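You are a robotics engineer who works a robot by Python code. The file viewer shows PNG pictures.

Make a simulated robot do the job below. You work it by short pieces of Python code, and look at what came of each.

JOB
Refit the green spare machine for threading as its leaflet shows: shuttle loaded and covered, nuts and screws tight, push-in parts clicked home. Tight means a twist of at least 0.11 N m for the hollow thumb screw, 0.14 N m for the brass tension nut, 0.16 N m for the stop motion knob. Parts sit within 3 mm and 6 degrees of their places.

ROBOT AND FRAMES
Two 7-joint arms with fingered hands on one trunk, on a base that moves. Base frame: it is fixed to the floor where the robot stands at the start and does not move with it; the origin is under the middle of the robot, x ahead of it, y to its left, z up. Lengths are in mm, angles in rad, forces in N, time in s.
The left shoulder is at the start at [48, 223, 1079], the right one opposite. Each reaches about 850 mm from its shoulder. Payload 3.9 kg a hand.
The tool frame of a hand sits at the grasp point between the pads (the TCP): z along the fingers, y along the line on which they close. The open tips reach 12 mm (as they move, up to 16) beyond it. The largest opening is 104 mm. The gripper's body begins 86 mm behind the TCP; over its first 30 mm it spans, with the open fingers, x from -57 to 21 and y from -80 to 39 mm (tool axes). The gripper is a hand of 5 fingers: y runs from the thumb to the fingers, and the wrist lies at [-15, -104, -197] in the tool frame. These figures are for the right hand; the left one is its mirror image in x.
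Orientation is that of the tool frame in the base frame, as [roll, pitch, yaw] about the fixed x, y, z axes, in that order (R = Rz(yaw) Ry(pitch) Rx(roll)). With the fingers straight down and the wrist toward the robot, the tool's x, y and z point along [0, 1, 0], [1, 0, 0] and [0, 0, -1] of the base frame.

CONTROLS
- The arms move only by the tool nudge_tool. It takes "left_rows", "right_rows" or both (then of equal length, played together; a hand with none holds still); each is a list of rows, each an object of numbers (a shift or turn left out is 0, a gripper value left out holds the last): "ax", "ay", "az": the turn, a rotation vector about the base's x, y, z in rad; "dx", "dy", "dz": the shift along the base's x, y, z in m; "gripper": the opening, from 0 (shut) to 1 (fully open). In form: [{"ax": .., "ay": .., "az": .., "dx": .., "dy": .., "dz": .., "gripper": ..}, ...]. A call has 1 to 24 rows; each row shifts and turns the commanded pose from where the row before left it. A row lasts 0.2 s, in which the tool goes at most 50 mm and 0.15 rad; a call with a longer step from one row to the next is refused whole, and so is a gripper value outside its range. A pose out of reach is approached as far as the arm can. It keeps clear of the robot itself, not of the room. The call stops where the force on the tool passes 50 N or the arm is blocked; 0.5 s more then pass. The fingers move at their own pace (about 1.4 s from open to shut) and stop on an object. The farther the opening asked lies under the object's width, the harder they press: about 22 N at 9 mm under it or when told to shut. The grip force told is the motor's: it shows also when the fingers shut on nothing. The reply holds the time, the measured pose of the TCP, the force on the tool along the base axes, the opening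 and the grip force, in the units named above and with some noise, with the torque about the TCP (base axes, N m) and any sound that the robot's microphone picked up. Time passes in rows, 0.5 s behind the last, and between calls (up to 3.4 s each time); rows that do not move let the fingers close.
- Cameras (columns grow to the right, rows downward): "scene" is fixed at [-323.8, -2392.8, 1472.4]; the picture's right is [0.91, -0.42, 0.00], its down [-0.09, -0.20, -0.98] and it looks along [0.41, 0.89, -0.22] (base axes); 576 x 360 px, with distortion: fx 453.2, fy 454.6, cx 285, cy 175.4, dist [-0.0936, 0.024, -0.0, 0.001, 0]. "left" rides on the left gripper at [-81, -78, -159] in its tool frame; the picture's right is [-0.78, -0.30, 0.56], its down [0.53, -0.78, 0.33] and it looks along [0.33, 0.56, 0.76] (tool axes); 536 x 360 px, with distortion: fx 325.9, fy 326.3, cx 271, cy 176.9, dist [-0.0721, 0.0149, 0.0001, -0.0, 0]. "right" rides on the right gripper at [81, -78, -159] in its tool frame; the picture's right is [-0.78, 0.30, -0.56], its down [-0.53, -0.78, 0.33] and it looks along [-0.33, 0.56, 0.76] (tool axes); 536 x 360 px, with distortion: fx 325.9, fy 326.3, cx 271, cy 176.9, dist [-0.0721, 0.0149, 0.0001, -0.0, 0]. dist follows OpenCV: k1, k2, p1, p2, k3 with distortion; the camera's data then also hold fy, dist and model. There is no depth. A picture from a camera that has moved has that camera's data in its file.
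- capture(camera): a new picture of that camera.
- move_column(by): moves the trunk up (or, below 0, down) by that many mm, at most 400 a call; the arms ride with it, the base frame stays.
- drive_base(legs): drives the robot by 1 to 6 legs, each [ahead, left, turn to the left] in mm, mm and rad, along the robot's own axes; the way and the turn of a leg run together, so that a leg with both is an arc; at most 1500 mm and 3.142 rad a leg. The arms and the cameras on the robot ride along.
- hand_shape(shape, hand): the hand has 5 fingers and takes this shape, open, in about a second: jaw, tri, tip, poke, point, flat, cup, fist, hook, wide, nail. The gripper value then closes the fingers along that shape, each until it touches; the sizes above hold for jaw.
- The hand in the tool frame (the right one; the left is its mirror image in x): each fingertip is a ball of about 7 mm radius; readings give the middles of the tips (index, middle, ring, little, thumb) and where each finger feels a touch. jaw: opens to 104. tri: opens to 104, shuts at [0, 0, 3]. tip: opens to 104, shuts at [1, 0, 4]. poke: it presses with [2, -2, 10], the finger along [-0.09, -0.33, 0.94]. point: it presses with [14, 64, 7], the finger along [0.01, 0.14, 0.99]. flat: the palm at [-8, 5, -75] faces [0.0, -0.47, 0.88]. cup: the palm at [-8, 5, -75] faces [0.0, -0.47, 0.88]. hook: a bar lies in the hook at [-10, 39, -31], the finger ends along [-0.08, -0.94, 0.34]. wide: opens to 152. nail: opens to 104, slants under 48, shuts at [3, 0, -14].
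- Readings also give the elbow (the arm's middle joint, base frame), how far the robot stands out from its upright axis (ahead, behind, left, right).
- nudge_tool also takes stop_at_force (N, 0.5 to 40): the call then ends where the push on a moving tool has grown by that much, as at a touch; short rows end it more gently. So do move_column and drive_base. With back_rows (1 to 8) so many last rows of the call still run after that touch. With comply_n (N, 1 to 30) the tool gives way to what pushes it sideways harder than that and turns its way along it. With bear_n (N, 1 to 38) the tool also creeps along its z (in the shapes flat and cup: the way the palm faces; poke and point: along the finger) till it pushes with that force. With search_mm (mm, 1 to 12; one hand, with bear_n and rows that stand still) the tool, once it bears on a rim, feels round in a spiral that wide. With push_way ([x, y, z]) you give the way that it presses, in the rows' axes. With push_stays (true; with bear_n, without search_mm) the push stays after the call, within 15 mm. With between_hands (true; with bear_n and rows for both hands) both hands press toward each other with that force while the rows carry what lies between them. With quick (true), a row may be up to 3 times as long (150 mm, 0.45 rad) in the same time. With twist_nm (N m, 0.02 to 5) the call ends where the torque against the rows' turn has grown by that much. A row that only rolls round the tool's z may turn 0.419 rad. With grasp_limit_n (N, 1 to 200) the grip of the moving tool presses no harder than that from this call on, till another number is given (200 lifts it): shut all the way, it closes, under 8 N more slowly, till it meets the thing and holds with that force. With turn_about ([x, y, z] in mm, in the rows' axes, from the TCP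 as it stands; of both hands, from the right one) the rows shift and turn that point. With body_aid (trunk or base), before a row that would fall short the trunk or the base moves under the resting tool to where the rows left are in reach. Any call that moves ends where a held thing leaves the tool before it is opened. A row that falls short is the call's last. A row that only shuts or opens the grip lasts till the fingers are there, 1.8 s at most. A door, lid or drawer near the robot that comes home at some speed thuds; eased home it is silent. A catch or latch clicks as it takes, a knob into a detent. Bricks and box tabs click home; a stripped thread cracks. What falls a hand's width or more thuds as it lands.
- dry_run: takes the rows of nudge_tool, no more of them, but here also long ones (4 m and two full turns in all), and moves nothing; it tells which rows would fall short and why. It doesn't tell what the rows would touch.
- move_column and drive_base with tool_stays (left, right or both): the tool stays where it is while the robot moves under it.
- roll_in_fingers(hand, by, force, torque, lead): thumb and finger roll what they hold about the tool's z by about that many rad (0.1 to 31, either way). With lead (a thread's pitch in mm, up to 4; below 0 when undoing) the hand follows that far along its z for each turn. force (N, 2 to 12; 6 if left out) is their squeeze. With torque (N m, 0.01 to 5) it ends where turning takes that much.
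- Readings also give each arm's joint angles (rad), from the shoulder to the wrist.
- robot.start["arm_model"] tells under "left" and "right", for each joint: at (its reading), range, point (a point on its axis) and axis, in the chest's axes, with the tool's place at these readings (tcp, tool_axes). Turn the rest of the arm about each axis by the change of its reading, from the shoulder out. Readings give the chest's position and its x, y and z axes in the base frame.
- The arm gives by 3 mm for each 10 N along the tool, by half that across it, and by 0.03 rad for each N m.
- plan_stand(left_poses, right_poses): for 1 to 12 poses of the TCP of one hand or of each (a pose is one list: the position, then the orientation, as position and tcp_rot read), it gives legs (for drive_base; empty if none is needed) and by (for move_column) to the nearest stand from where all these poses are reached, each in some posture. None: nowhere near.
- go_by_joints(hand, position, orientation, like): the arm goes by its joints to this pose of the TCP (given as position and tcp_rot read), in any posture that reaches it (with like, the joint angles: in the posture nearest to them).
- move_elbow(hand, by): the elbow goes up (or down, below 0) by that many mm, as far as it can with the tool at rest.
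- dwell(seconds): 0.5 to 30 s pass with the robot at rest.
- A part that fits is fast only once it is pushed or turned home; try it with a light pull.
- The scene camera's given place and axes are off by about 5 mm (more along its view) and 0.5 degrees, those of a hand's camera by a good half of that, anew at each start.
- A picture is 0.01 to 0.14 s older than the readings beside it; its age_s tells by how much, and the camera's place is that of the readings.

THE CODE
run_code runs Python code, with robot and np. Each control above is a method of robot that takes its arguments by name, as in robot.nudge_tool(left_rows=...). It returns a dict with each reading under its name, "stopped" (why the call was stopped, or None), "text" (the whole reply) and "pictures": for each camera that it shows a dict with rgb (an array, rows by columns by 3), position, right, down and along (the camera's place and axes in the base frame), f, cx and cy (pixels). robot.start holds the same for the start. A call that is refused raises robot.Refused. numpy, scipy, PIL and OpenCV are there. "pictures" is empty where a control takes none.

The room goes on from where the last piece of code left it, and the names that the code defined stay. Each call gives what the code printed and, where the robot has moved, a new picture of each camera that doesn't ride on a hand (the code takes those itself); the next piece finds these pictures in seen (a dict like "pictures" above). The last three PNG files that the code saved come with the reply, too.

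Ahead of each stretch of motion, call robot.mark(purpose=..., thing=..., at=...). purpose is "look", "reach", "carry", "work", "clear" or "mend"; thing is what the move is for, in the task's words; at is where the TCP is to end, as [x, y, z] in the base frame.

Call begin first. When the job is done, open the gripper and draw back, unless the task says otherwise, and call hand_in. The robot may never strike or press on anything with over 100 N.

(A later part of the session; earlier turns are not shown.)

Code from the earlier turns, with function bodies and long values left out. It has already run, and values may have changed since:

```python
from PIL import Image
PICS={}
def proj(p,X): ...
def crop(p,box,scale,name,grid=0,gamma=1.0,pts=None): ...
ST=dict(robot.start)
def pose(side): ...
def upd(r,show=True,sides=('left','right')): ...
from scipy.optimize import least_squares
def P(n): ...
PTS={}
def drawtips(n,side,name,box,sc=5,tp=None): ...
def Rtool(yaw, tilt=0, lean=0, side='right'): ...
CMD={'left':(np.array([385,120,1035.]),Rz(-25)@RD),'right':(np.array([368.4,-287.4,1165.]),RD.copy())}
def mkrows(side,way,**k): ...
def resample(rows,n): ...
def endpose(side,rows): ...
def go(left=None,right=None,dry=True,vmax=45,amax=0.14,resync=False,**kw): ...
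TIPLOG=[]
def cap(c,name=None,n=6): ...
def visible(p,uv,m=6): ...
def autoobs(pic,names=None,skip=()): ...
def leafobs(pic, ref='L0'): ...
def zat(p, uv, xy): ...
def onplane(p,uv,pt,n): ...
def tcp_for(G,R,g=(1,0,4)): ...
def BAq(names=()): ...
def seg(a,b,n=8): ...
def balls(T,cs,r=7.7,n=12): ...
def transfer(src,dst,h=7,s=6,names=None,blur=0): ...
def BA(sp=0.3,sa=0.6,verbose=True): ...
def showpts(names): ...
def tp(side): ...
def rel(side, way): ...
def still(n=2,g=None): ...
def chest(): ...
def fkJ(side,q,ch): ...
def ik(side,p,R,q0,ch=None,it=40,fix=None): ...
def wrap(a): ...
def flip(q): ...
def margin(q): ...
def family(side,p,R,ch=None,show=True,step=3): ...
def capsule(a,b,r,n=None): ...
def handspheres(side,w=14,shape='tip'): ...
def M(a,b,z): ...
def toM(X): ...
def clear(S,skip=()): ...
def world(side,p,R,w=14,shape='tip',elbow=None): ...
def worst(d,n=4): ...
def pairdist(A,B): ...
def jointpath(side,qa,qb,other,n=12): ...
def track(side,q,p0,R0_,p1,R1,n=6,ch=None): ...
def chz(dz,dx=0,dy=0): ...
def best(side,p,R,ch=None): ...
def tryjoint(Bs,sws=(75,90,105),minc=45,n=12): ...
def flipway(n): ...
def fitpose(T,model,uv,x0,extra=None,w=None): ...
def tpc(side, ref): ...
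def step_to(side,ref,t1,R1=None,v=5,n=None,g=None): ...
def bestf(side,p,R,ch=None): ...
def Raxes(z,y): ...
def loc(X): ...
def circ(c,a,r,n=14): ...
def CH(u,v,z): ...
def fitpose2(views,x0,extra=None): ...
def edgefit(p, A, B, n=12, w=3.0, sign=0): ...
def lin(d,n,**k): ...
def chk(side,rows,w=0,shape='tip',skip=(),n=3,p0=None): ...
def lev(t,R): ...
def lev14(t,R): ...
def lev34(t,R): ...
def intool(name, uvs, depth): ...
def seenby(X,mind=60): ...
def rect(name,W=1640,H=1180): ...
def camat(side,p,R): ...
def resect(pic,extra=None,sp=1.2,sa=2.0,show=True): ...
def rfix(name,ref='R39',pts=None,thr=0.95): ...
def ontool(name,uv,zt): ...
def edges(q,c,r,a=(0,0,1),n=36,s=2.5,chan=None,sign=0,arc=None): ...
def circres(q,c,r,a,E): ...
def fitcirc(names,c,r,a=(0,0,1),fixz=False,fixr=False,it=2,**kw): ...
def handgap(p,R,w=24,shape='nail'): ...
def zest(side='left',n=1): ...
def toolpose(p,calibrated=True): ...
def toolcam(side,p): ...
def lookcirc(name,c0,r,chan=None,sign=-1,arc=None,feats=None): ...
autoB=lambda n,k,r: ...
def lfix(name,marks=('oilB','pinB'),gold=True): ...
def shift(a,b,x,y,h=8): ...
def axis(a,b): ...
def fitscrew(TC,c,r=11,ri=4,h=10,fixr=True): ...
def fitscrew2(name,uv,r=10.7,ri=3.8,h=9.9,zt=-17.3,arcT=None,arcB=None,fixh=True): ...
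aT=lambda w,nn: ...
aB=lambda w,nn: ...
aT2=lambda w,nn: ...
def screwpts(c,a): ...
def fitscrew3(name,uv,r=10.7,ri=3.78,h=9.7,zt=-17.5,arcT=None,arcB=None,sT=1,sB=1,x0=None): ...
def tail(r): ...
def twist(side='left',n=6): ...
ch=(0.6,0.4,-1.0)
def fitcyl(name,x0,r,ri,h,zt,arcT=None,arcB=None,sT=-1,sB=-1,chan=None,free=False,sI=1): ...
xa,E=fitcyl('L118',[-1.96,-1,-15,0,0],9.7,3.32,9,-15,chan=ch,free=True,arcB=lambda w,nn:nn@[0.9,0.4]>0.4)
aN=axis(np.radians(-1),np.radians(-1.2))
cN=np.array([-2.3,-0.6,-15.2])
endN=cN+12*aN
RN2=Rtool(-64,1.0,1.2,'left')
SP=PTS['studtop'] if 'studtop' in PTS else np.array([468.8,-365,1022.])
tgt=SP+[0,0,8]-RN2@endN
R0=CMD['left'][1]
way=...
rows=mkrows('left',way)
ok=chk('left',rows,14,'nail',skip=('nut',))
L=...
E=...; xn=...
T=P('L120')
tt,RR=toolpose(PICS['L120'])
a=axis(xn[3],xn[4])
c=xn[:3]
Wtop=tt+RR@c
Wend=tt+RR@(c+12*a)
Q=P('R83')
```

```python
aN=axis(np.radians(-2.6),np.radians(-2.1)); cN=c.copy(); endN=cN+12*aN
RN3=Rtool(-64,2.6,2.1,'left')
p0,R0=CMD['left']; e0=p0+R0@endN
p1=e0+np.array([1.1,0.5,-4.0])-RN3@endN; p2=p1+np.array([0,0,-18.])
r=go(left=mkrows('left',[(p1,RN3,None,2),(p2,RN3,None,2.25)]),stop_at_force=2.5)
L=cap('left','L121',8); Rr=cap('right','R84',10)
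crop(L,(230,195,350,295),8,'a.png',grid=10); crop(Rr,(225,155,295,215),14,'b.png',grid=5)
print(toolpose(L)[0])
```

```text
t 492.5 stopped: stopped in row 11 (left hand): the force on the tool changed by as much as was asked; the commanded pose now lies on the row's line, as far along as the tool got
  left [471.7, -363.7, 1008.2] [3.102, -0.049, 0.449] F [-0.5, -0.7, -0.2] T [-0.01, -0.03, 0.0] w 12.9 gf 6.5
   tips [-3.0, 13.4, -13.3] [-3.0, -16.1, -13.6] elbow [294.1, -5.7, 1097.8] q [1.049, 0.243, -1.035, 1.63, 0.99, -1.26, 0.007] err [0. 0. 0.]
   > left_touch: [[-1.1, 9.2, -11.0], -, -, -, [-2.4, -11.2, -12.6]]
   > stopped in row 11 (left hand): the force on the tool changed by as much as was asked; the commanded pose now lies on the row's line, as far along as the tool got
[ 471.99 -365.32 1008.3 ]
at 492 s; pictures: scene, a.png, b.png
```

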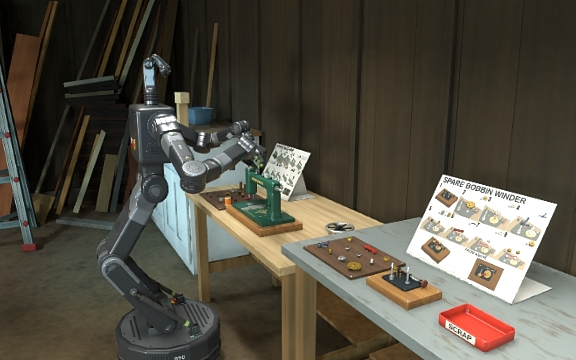

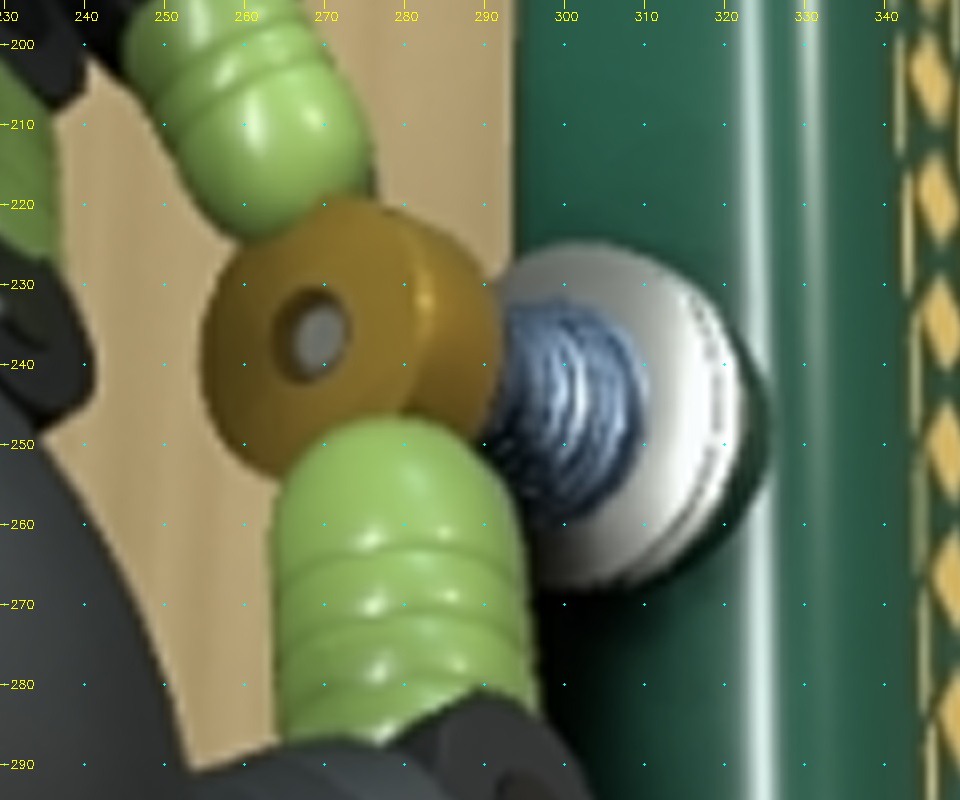

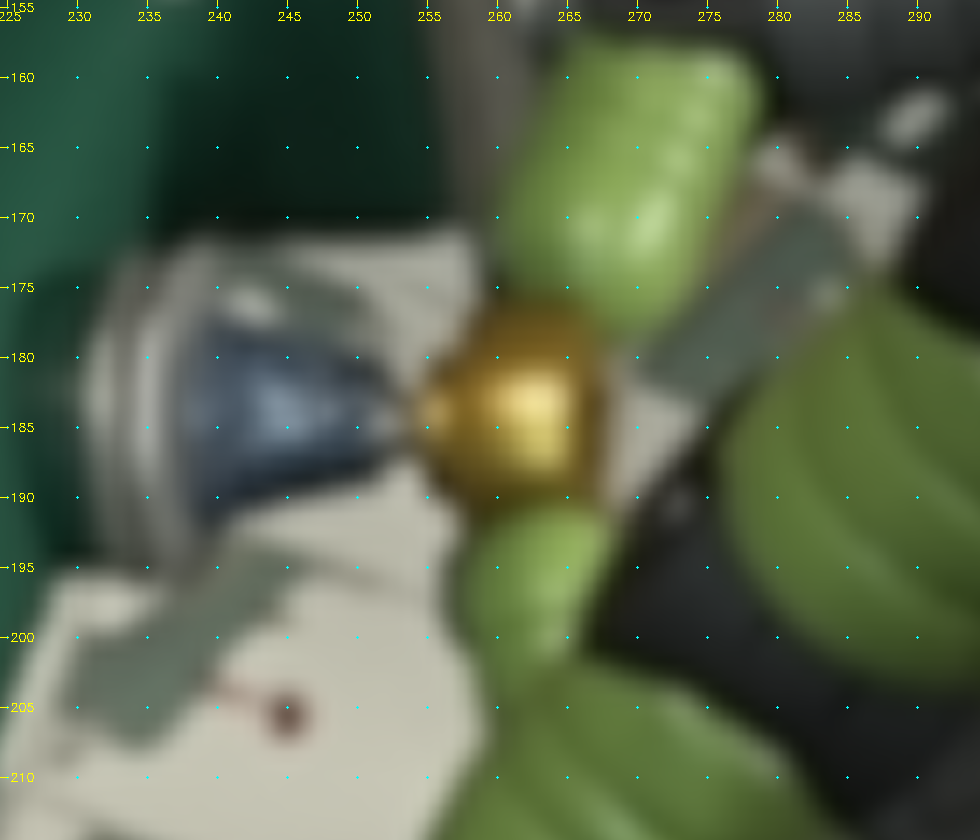

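```python
cc=ontool('L121',(268.4,236.3),-15.0); print(cc)
p0,R0=CMD['left']; mid=p0+R0@(cc+4.1*aN)
RU=Rtool(-62,0,0,'left'); p1=mid-RU@np.array([-1.7,-1.0,-11.3])
robot.mark(purpose='work',thing='brass tension nut',at=[float(v) for v in (p1-[0,0,3]).round()])
rows=[{'gripper':0.20}]+mkrows('left',[(p1,RU,0.20,3)],amax=0.06)
r=go(left=rows,grasp_limit_n=200)
cap('right','R85',8); cap('left','L122',6)
r=robot.roll_in_fingers(hand='left',by=25,force=7,torque=0.18,lead=1.1); upd(r,sides=('left',)); CMD['left']=pose('left'); tail(r)
L=cap('left','L123',8); Rr=cap('right','R86',10)
Image.fromarray(np.hstack([crop(PICS[k],(230,190,330,300),6,None,grid=10) for k in('L122','L123')])).save('a.png')
Image.fromarray(np.hstack([crop(PICS[k],(235,155,285,215),12,None,grid=5) for k in('R85','R86')])).save('b.png')
```

```text
[ -2.34  -1.19 -15.  ]
t 494.1 stopped: None
  left [471.1, -363.9, 1006.2] [3.14, 0.003, 0.486] F [0.3, -0.1, -0.2] T [-0.02, -0.03, 0.0] w 22.0 gf 0.0
   tips [-1.6, 17.6, -14.0] [-3.1, -18.4, -14.0] elbow [296.9, -10.5, 1101.6] q [1.061, 0.223, -1.028, 1.593, 1.016, -1.299, 0.045] err [ 0.95 -0.39 -1.41]
t 555.6 stopped: None
  left [471.2, -364.8, 1003.7] [3.141, 0.005, 0.485] F [0.2, 0.3, 0.2] T [-0.01, 0.0, 0.01] w 21.5 gf 0.1
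fingers rolled: 18.221
strokes: 30
at 556 s; pictures: scene, a.png, b.png
```

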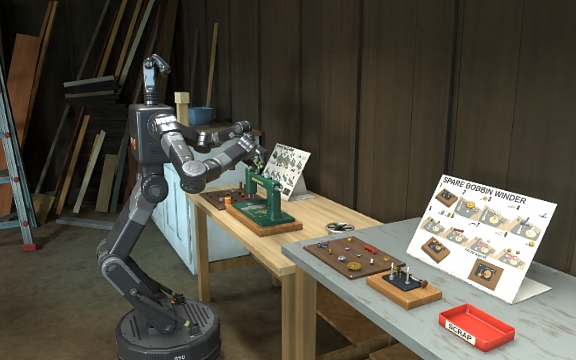

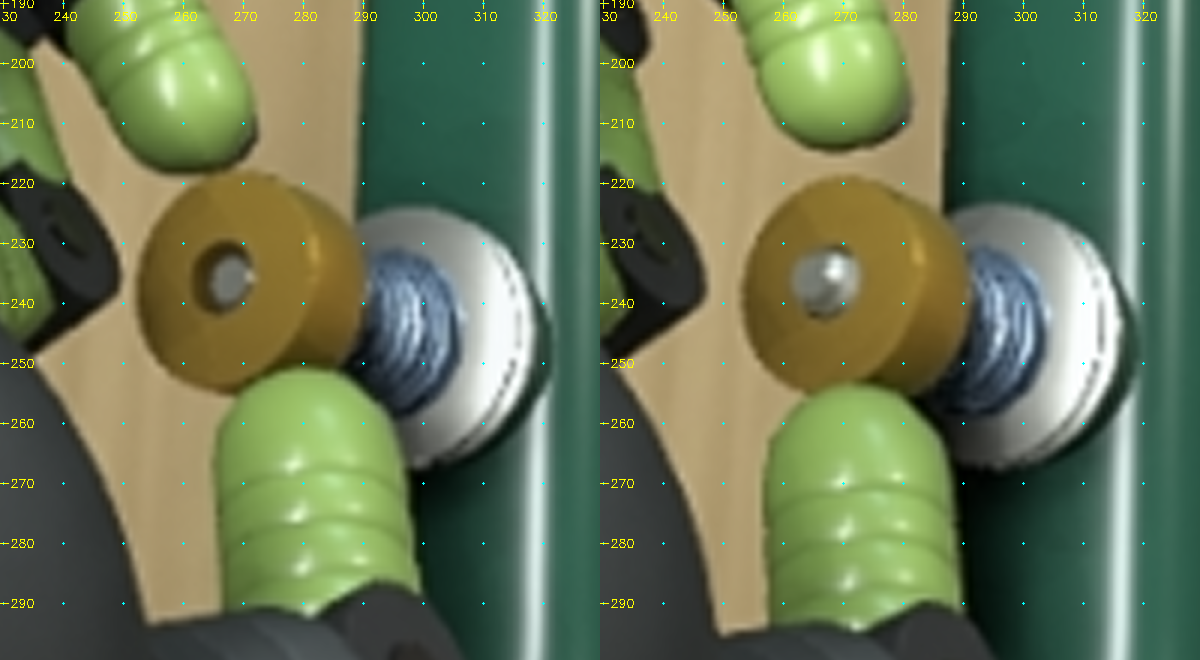

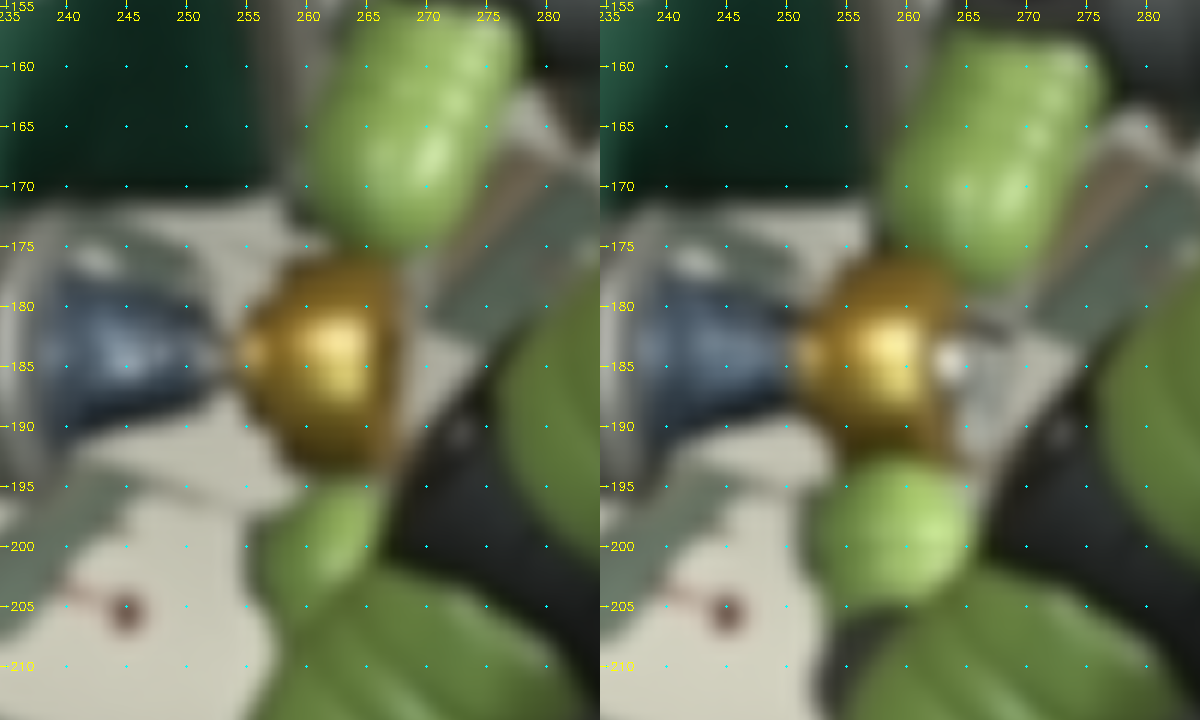

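```python
r=robot.roll_in_fingers(hand='left',by=8,force=8,torque=0.18,lead=1.0); upd(r,sides=('left',)); CMD['left']=pose('left'); tail(r)
L=cap('left','L124',8); Rr=cap('right','R87',10)
Image.fromarray(np.hstack([crop(PICS[k],(230,190,330,300),6,None,grid=10) for k in('L123','L124')])).save('a.png')
Image.fromarray(np.hstack([crop(PICS[k],(235,155,285,215),12,None,grid=5) for k in('R86','R87')])).save('b.png')
```

```text
t 600.4 stopped: None
  left [464.1, -364.8, 1007.2] [3.14, -0.001, -0.435] F [-0.2, 0.5, 0.0] T [-0.02, -0.01, 0.04] w 21.2 gf 0.0
fingers rolled: 7.994
strokes: 7
at 600 s; pictures: scene, a.png, b.png
```

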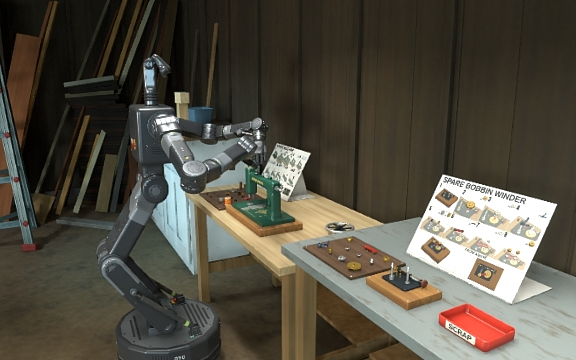

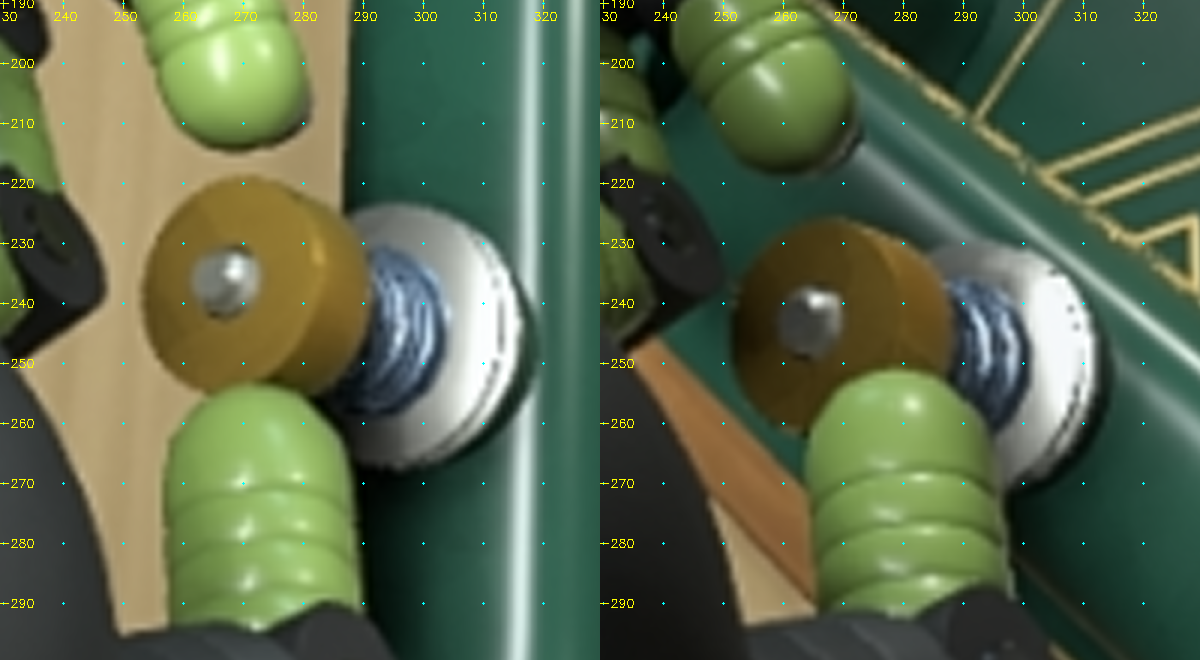

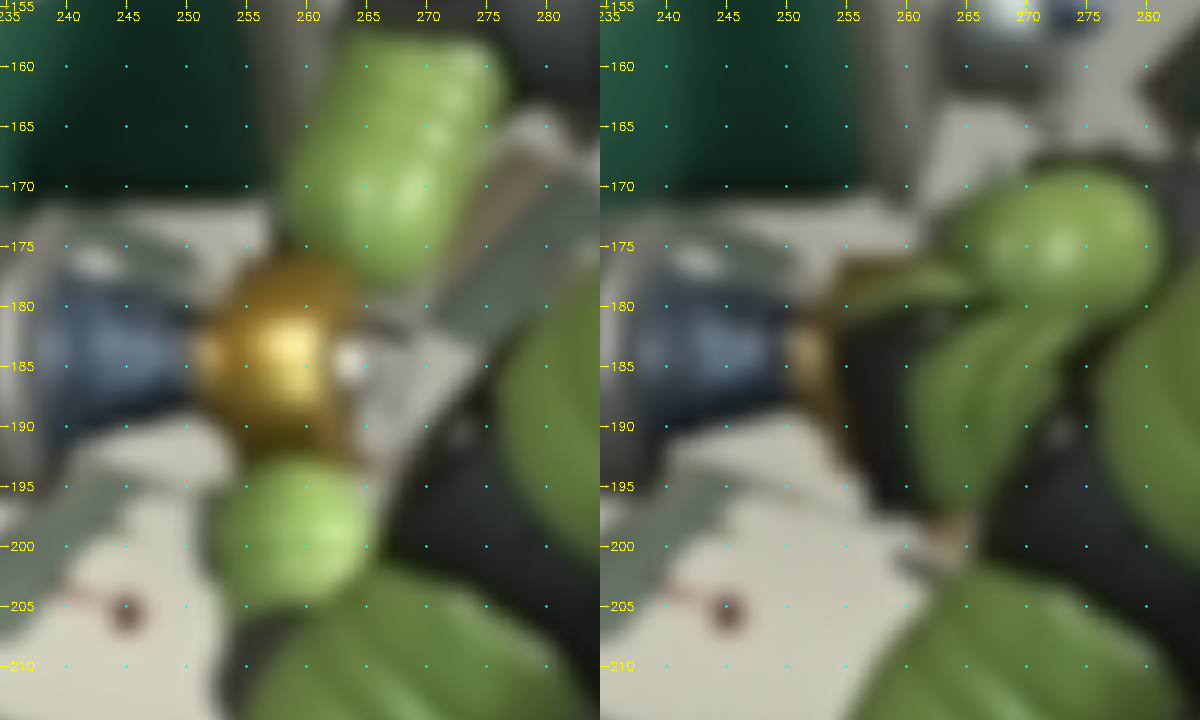

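```python
t0,R0=tp('left'); R0=CMD['left'][1]; print(t0)
RU=Rtool(-55,0,0,'left'); gT=np.array([-0.7,-0.8,0]); tU=SP-RU@gT; tU[2]=1046
print(handgap(tU,RU,104,'tip'), sorted([(round(v),k) for k,v in clear(world('left',tU,RU,104,'tip')).items()])[:4])
way=rel('left',[(t0+[2,0,22],R0,0.26,11),(tU,RU,0.26,30)])
rows=mkrows('left',way,amax=0.15); 
robot.mark(purpose='reach',thing='brass tension nut',at=[469,-365,1019])
if chk('left',rows,26,'nail',skip=('stud',)):
    r=go(left=rows)
    r=robot.hand_shape(shape='tip',hand='left'); upd(r,sides=('left',))
    p0,R0=CMD['left']
    r=go(left=[{'gripper':0.30}]+lin((0,0,-16),2),grasp_limit_n=200)
    L=cap('left','L125',8); Rr=cap('right','R88',8); crop(L,(230,195,350,295),8,'a.png',grid=10); crop(Rr,(235,145,305,225),12,'b.png',grid=5); print(toolpose(L)[0])
```

```text
[ 465.91 -365.12 1009.11]
101.16477886676823 [(20, 'nbar'), (27, 'head'), (35, 'tscrew'), (39, 'pbar')]
10 rows; least clearance [('head', (16, 1)), ('tscrew', (16, 1)), ('pbar', (20, 1)), ('nbar', (26, 1)), ('arm', (34, 1))]
every row is in reach
t 602.9 stopped: None
  left [469.9, -365.3, 1043.7] [3.135, -0.003, 0.609] F [0.2, 0.3, 0.1] T [0.01, -0.05, -0.03] w 26.2 gf 0.0
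   tips [-2.9, 20.9, -13.1] [-1.7, -21.6, -14.4] elbow [316.1, 0.4, 1155.6] q [1.246, 0.276, -1.178, 1.66, 1.068, -1.26, 0.314] err [ 1.92 -0.4  -0.39]
t 603.8 stopped: None
  left [469.6, -364.8, 1043.2] [3.139, 0.001, 0.61] F [0.0, 0.0, -0.2] T [0.0, 0.0, -0.05] w 97.2 gf 0.1
t 606.3 stopped: None
  left [469.7, -362.8, 1027.9] [3.139, 0.001, 0.61] F [0.5, -0.5, -0.4] T [-0.01, -0.02, 0.03] w 30.2 gf 0.1
   tips [-0.6, 23.2, 3.5] [0.3, -23.8, 2.9] elbow [314.3, 4.8, 1145.9] q [1.22, 0.281, -1.19, 1.656, 1.051, -1.239, 0.307] err [ 1.72  2.1  -0.19]
[ 468.3  -365.26 1029.58]
at 606 s; pictures: scene, a.png, b.png
```

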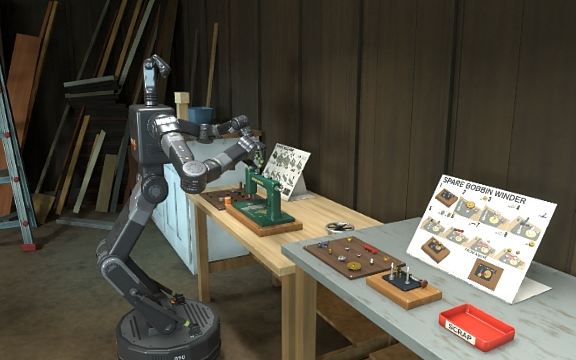

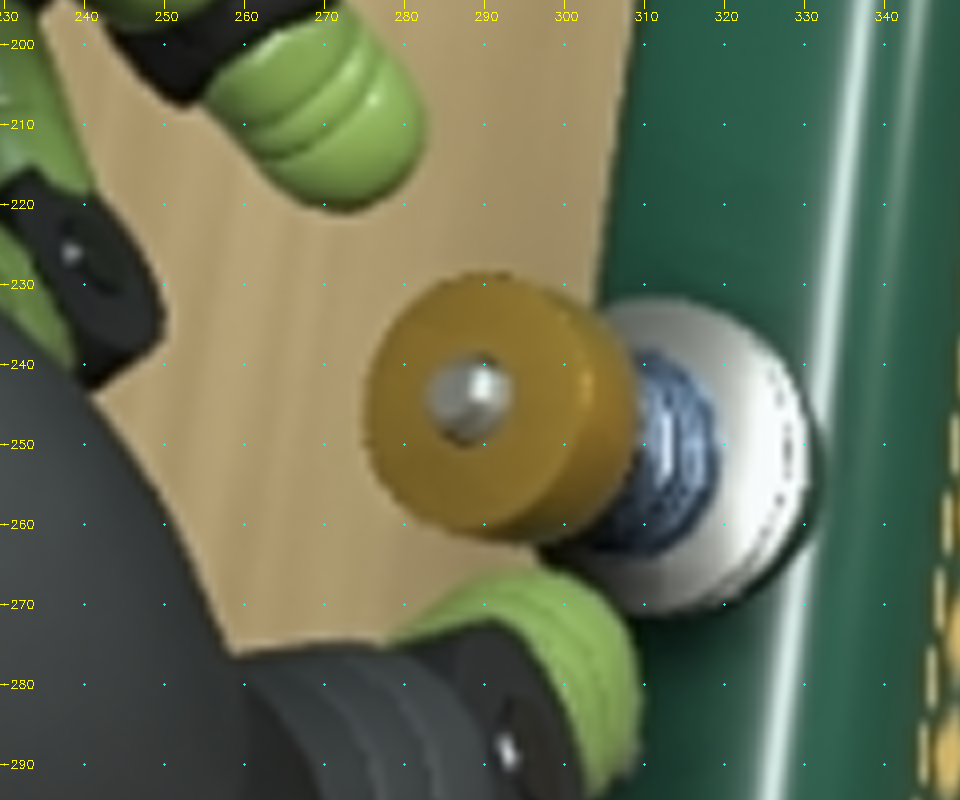

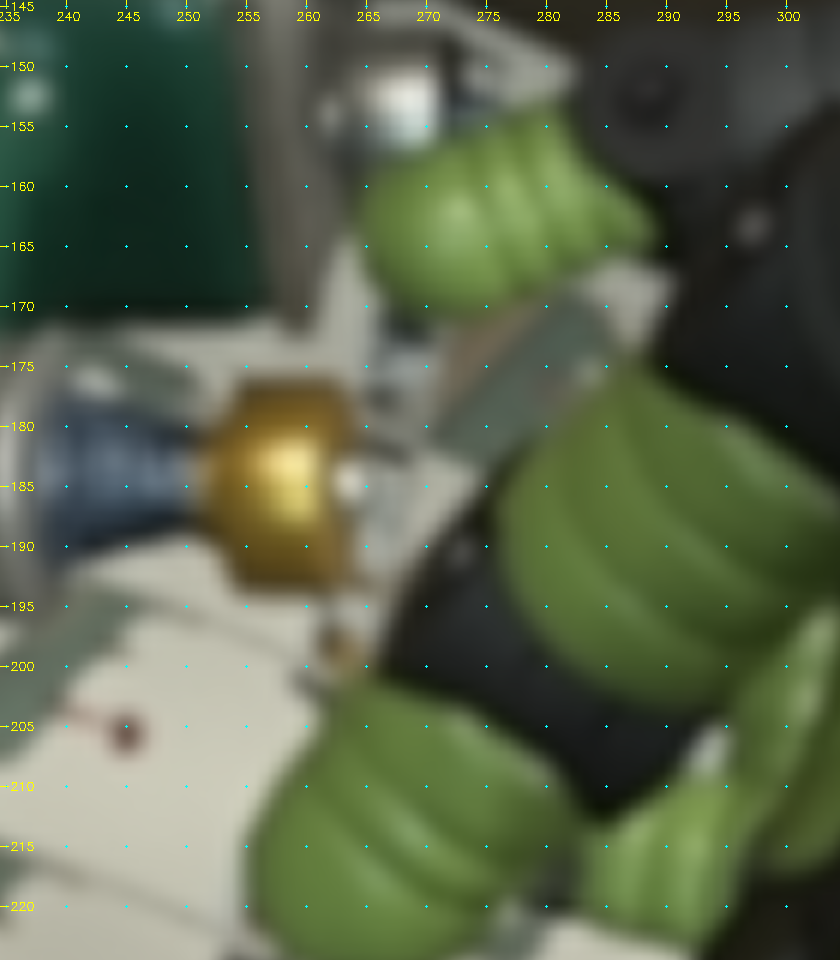

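```python
c=fitcirc(['L125'],np.r_[SP[:2],1020],9.84,fixz=True,fixr=True,sign=1,s=3,chan=(0,0.3,1),arc=lambda w,nn: w[0]<292,it=3)
tt,RR=toolpose(PICS['L125']); ct=RR.T@(c[:3]-tt); print(ct)
p0,R0=CMD['left']; d=R0@np.r_[ct[:2]-gT[:2],0]
robot.mark(purpose='work',thing='brass tension nut',at=[469,-365,1018])
r=go(left=mkrows('left',[(p0+d+[0,0,-11.2],R0,None,6)])+[{'gripper':0.0}],grasp_limit_n=20)
R0=CMD['left'][1]; ab=R0@np.array([-0.7,-0.8,3])
r=go(left=[{'az':-0.04} for _ in range(22)],twist_nm=0.19,turn_about=[float(v) for v in ab],resync=True)
twist(n=4)
L=cap('left','L126',6); crop(L,(230,195,350,295),8,'a.png',grid=10)
```

```text
circle [ 467.82 -365.04 1020.      9.84] rms px 0.39 {'L125': 21}
[-0.25 -0.48  9.58]
t 608.5 stopped: None
  left [465.6, -367.0, 1015.6] [3.139, 0.001, 0.604] F [-5.0, -3.2, -0.6] T [0.0, 0.0, -0.07] w 12.6 gf 19.9
   tips [-3.1, 11.6, 4.4] [3.2, -13.9, 2.3] elbow [310.5, 3.8, 1144.7] q [1.185, 0.283, -1.211, 1.648, 1.026, -1.204, 0.298] err [-2.93 -2.1  -1.29]
   > left_touch: [[-1.3, 8.0, 4.2], -, -, -, [2.7, -9.9, 1.8]]
t 611.7 stopped: stopped in row 14 (left hand): the held thing left the tool; the commanded pose is now the measured one
  left [462.2, -370.7, 1018.0] [3.138, 0.006, 0.121] F [-3.9, -2.2, -0.5] T [-0.02, 0.04, -0.01] w 6.3 gf 19.5
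   tips [-1.9, 7.3, 2.0] [-8.2, 4.8, -1.3] elbow [315.4, -5.9, 1147.3] q [1.203, 0.243, -1.164, 1.463, 1.396, -1.211, -0.361] err [0. 0. 0.]
   > stopped in row 14 (left hand): the held thing left the tool; the commanded pose is now the measured one
t 613.7 stopped: None
torque [[0.01, 0.0, 0.03], [-0.01, 0.0, 0.0], [-0.01, -0.02, 0.0], [0.0, 0.0, -0.01]] mean [-0.   -0.01  0.01] F [-1.8, -4.21, 0.22]
at 614 s; pictures: scene, a.png
```

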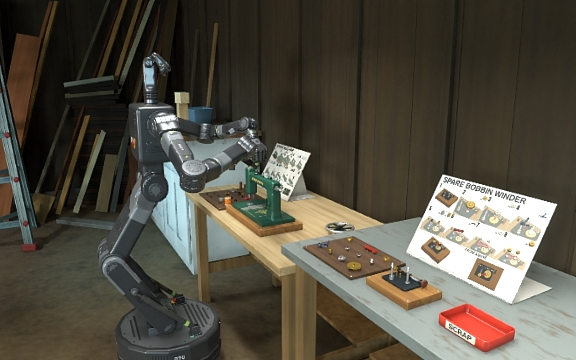

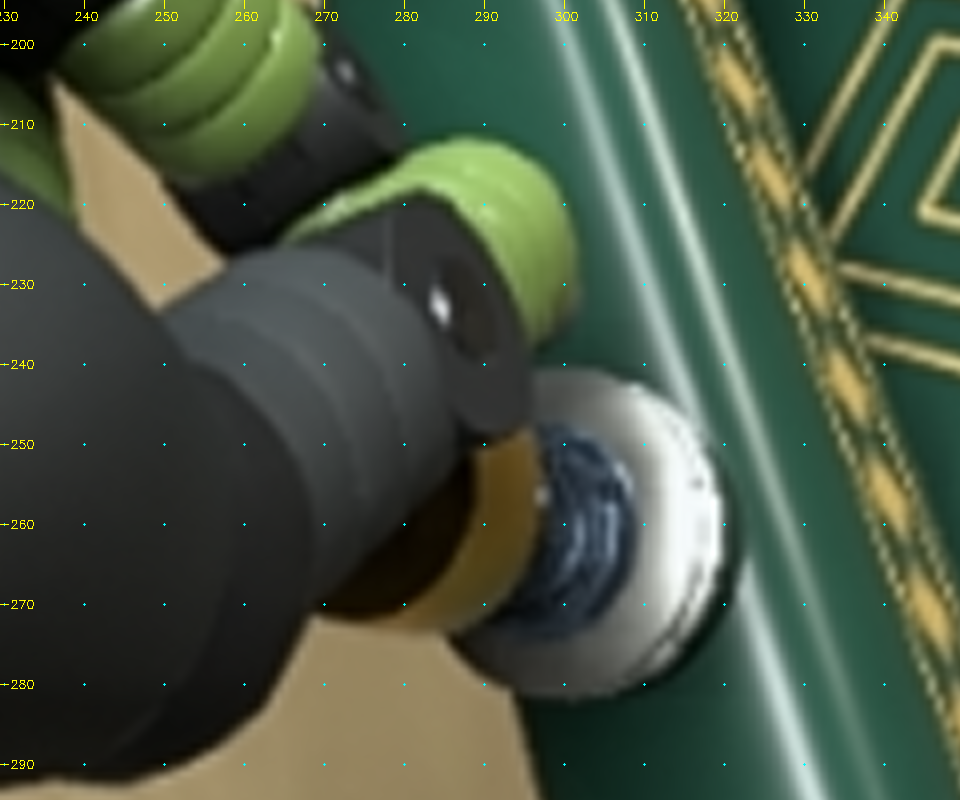

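```python
for t in TIPLOG:
    if t[1] in('tri','jaw') : print(t[0],t[1],t[2],np.array(t[3]).round(0).tolist())
Rr=cap('right','R89',8); crop(Rr,(225,145,305,225),11,'b.png',grid=5)
```

```text
left tri 51.6 [[-9.0, 32.0, 4.0], [7.0, 33.0, 4.0], [24.0, -7.0, -56.0], [36.0, -8.0, -62.0], [0.0, -35.0, 3.0]]
left tri 48.0 [[-10.0, 31.0, 4.0], [8.0, 30.0, 4.0], [25.0, -8.0, -55.0], [36.0, -8.0, -62.0], [0.0, -32.0, 4.0]]
left tri 33.1 [[-8.0, 23.0, 4.0], [9.0, 24.0, 3.0], [25.0, -7.0, -60.0], [36.0, -7.0, -66.0], [0.0, -25.0, 2.0]]
left tri 34.7 [[-9.0, 24.0, 4.0], [9.0, 24.0, 4.0], [25.0, -7.0, -62.0], [36.0, -7.0, -68.0], [0.0, -25.0, 2.0]]
left tri 16.7 [[-8.0, 10.0, 2.0], [9.0, 12.0, 2.0], [24.0, -4.0, -67.0], [36.0, -5.0, -71.0], [-2.0, -3.0, -1.0]]
left tri 20.0 [[-9.0, 17.0, 4.0], [9.0, 18.0, 4.0], [25.0, -7.0, -56.0], [36.0, -8.0, -62.0], [1.0, -18.0, 3.0]]
left tri 23.1 [[-9.0, 18.0, 4.0], [9.0, 19.0, 3.0], [25.0, -8.0, -56.0], [37.0, -7.0, -61.0], [0.0, -18.0, 4.0]]
left tri 23.2 [[-9.0, 18.0, 4.0], [9.0, 19.0, 3.0], [25.0, -8.0, -56.0], [36.0, -7.0, -61.0], [0.0, -18.0, 3.0]]
left tri 0.1 [[-9.0, 0.0, 3.0], [9.0, 3.0, 3.0], [25.0, -7.0, -61.0], [36.0, -7.0, -68.0], [-0.0, -4.0, 1.0]]
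left tri 0.1 [[-7.0, -0.0, 3.0], [9.0, 2.0, 3.0], [25.0, -5.0, -65.0], [37.0, -5.0, -68.0], [-0.0, -4.0, 2.0]]
left tri 14.7 [[-9.0, 15.0, 4.0], [9.0, 17.0, 4.0], [25.0, -6.0, -59.0], [37.0, -6.0, -65.0], [-0.0, -15.0, 3.0]]
at 614 s; pictures: b.png
```

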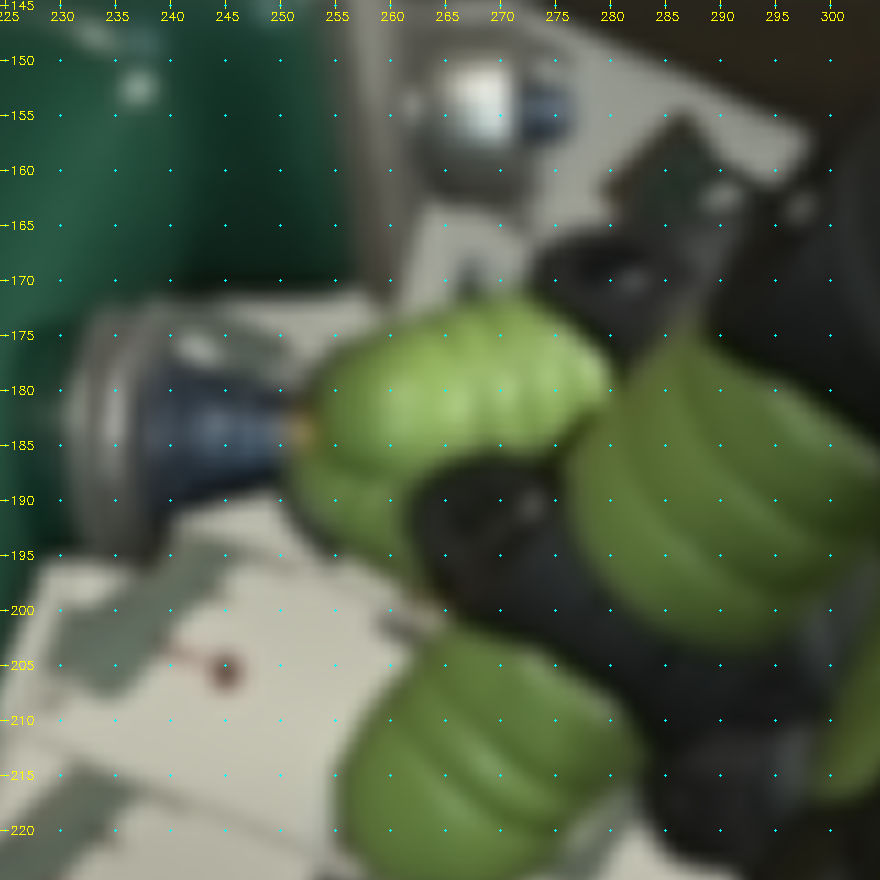

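```python
t0,_=tp('left'); R0=CMD['left'][1]; print(t0)
RU=Rtool(-55,0,0,'left'); gT=np.array([0.0,2.0,0]); tU=SP-RU@gT; tU[2]=1046
robot.mark(purpose='mend',thing='brass tension nut',at=[469,-365,1018])
way=rel('left',[(t0+R0@np.array([-4,2,0])+[0,0,3],R0,None,6),(t0+R0@np.array([-4,2,0])+[0,0,22],R0,None,10),(tU,RU,0.3,30)])
r=go(left=mkrows('left',way,amax=0.15),grasp_limit_n=200)
r=robot.hand_shape(shape='tri',hand='left'); upd(r,sides=('left',))
r=go(left=[{'gripper':0.28}]+lin((0,0,-16),2))
L=cap('left','L127',8); Rr=cap('right','R90',8); crop(L,(230,195,350,295),8,'a.png',grid=10); crop(Rr,(225,145,305,225),11,'b.png',grid=5); print(toolpose(L)[0],ST['left_fingertips'])
c=fitcirc(['L127'],np.r_[SP[:2],1020],9.84,fixz=True,fixr=True,sign=1,s=3,chan=(0,0.3,1),arc=lambda w,nn: w[0]<292,it=3)
tt,RR=toolpose(PICS['L127']); ct=RR.T@(c[:3]-tt); print(ct)
```

```text
[ 463.96 -371.11 1020.91]
t 615.6 stopped: None
  left [470.0, -360.7, 1042.7] [3.14, 0.002, 0.616] F [0.2, 0.6, -0.3] T [-0.01, -0.04, 0.05] w 32.6 gf 0.1
   tips [-0.1, 23.0, 3.5] [-0.5, -23.9, 3.0] elbow [317.2, 11.4, 1155.7] q [1.227, 0.29, -1.182, 1.663, 1.061, -1.251, 0.312] err [ 4.15  2.21 -0.39]
t 616.5 stopped: None
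  left [470.1, -360.8, 1042.9] [3.14, 0.0, 0.614] F [-0.2, -0.4, 0.6] T [-0.06, 0.0, 0.01] w 96.9 gf 0.1
t 618.9 stopped: None
  left [468.3, -358.7, 1027.6] [3.14, 0.0, 0.614] F [-0.9, -0.5, 0.2] T [0.03, -0.01, 0.0] w 29.6 gf 0.0
   tips [-9.3, 21.3, 4.0] [0.0, -22.5, 3.7] elbow [308.2, 10.7, 1147.7] q [1.201, 0.293, -1.194, 1.662, 1.038, -1.229, 0.305] err [2.45 4.21 0.51]
[ 467.62 -360.01 1029.33] [[-9.3, 21.3, 4.0], [9.4, 20.8, 3.6], [25.5, -7.0, -55.4], [35.5, -8.2, -61.5], [0.0, -22.5, 3.7]]
circle [ 467.56 -364.78 1020.      9.84] rms px 0.24 {'L127': 20}
[-2.79  3.86  9.34]
at 619 s; pictures: scene, a.png, b.png
```

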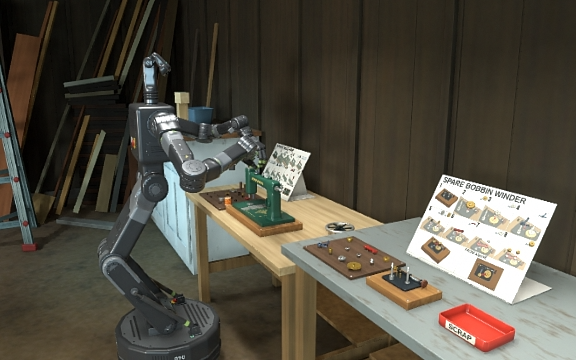

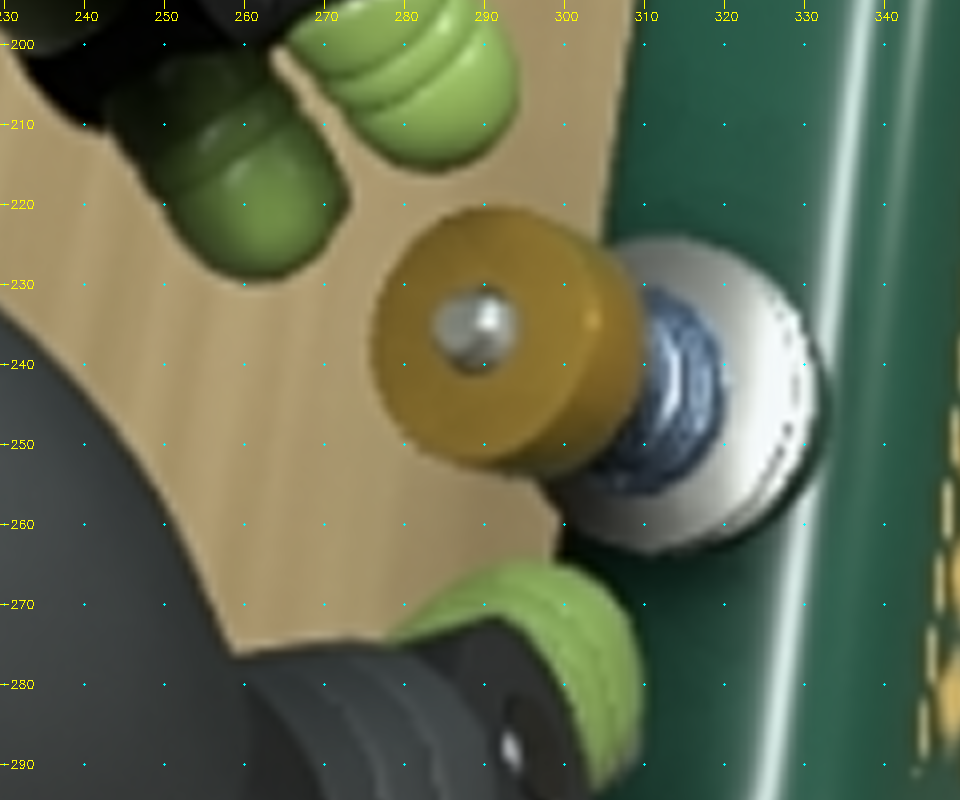

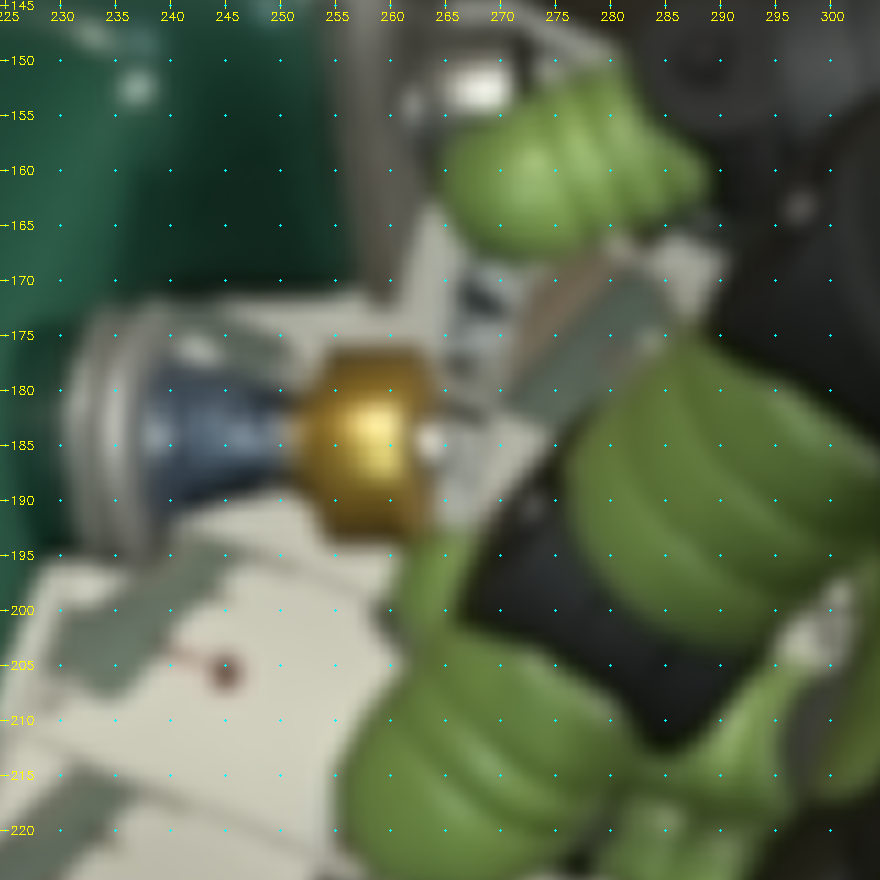

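```python
p0,R0=CMD['left']; d=R0@np.r_[ct[:2]-gT[:2],0]
robot.mark(purpose='work',thing='brass tension nut',at=[469,-365,1018])
r=go(left=mkrows('left',[(p0+d+[0,0,-4],R0,None,6),(p0+d+[0,0,-11.0],R0,None,7)])+[{'gripper':0.0}]+still(2),grasp_limit_n=7)
print(ST['left_fingertips'])
L=cap('left','L128',6); crop(L,(230,195,350,295),8,'a.png',grid=10)
```

```text
t 621.6 stopped: None
  left [468.3, -364.1, 1016.0] [3.14, 0.0, 0.614] F [1.7, -1.9, -0.4] T [-0.02, -0.03, -0.01] w 12.5 gf 6.5
   tips [-9.3, 12.3, 3.9] [0.2, -14.8, 3.5] elbow [310.2, 5.6, 1141.2] q [1.183, 0.284, -1.204, 1.651, 1.019, -1.21, 0.304] err [ 3.66  1.93 -0.09]
   > left_mean force: [0.83, -1.72, 0.16]
   > left_touch: [[-4.6, 9.0, 3.6], [5.4, 9.1, 3.5], -, -, [1.0, -9.0, 3.7]]
   > right_mean force: [-0.04, 0.13, -0.07]
[[-9.3, 12.3, 3.9], [8.4, 12.9, 3.6], [23.4, -7.5, -61.7], [35.9, -6.7, -68.6], [0.2, -14.8, 3.5]]
at 622 s; pictures: scene, a.png
```

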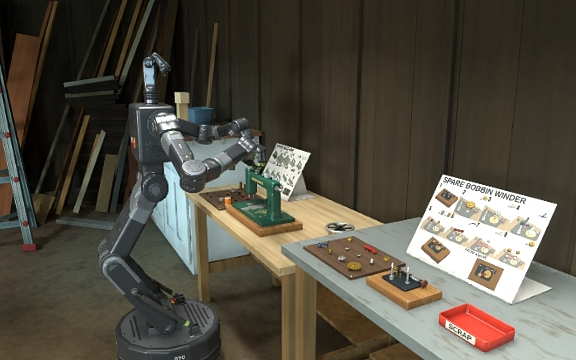

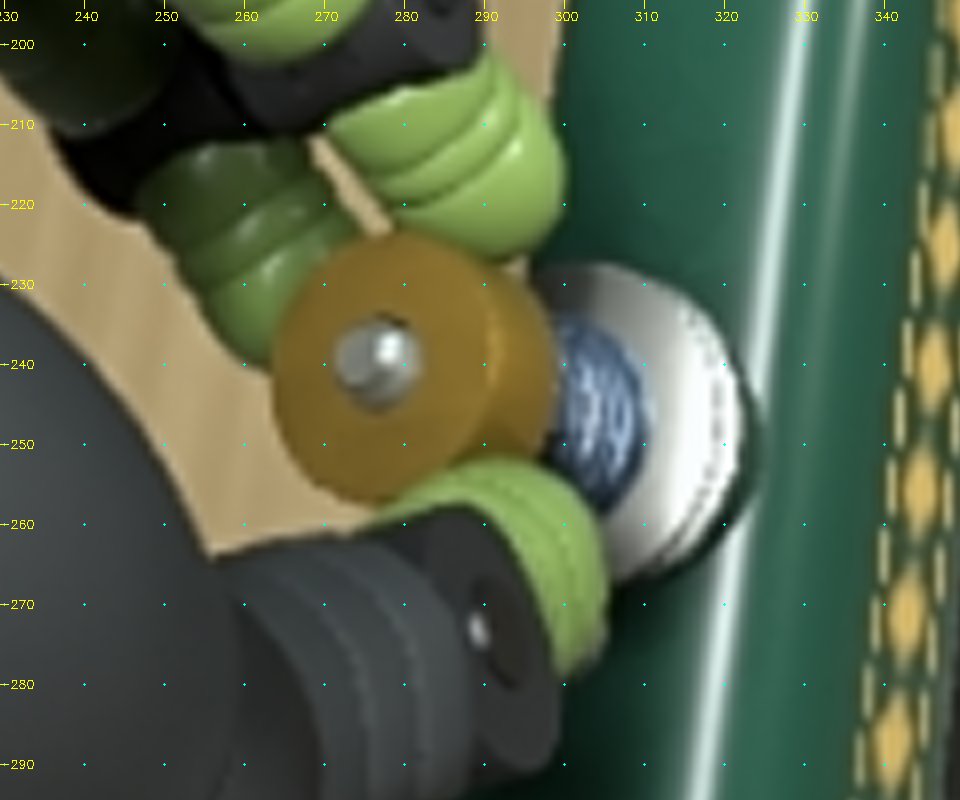

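```python
R0=CMD['left'][1]; ab=R0@np.array([0.3,0.8,3.5]); d=R0@np.array([0,0.4,0])
r=go(left=[dict(dx=d[0]/1000,dy=d[1]/1000,gripper=0.0)]+still(1),grasp_limit_n=16)
print(ST['left_fingertips'])
if abs(np.array(r['left_wrist_force'])).max()<5 and r['left_grip_width']>8:
    r=go(left=[{'az':-0.04} for _ in range(20)],twist_nm=0.19,turn_about=[float(v) for v in ab],resync=True)
    print(ST['left_fingertips']); twist(n=4)
L=cap('left','L129',6); crop(L,(230,195,350,295),8,'a.png',grid=10)
```

```text
t 622.4 stopped: None
  left [468.2, -364.1, 1015.9] [3.14, 0.0, 0.614] F [0.2, -1.2, 0.5] T [0.01, -0.02, 0.0] w 11.4 gf 15.1
   tips [-8.8, 10.9, 5.1] [-1.6, -13.8, 2.5] elbow [309.8, 6.1, 1143.4] q [1.182, 0.284, -1.204, 1.651, 1.018, -1.21, 0.304] err [ 3.33  2.26 -0.19]
   > left_touch: [[-6.2, 8.6, 4.6], [6.2, 7.8, 4.5], -, -, [-0.4, -9.4, 2.1]]
[[-8.8, 10.9, 5.1], [9.0, 11.7, 4.7], [25.0, -5.0, -64.5], [36.8, -5.5, -70.5], [-1.6, -13.8, 2.5]]
t 628.2 stopped: None
  left [468.5, -363.6, 1015.7] [-3.141, -0.004, -0.181] F [2.6, 0.2, -0.1] T [-0.03, 0.0, 0.08] w 10.0 gf 16.2
   tips [-8.8, 10.9, 5.1] [-1.6, -14.7, 2.7] elbow [317.8, -23.4, 1156.0] q [1.222, 0.187, -1.14, 1.286, 1.576, -1.326, -0.782] err [0. 0. 0.]
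   > left_touch: [[-6.0, 8.2, 4.5], [5.9, 9.3, 3.8], -, -, [0.3, -9.6, 3.1]]
[[-8.8, 10.9, 5.1], [9.0, 11.7, 4.7], [25.0, -5.0, -64.5], [36.9, -5.6, -70.4], [-1.6, -14.7, 2.7]]
t 630.2 stopped: None
torque [[-0.03, 0.04, 0.03], [-0.04, 0.0, 0.09], [-0.04, -0.01, 0.11], [-0.05, 0.0, 0.06]] mean [-0.04  0.01  0.07] F [2.31, -0.4, 0.22]
at 630 s; pictures: scene, a.png
```

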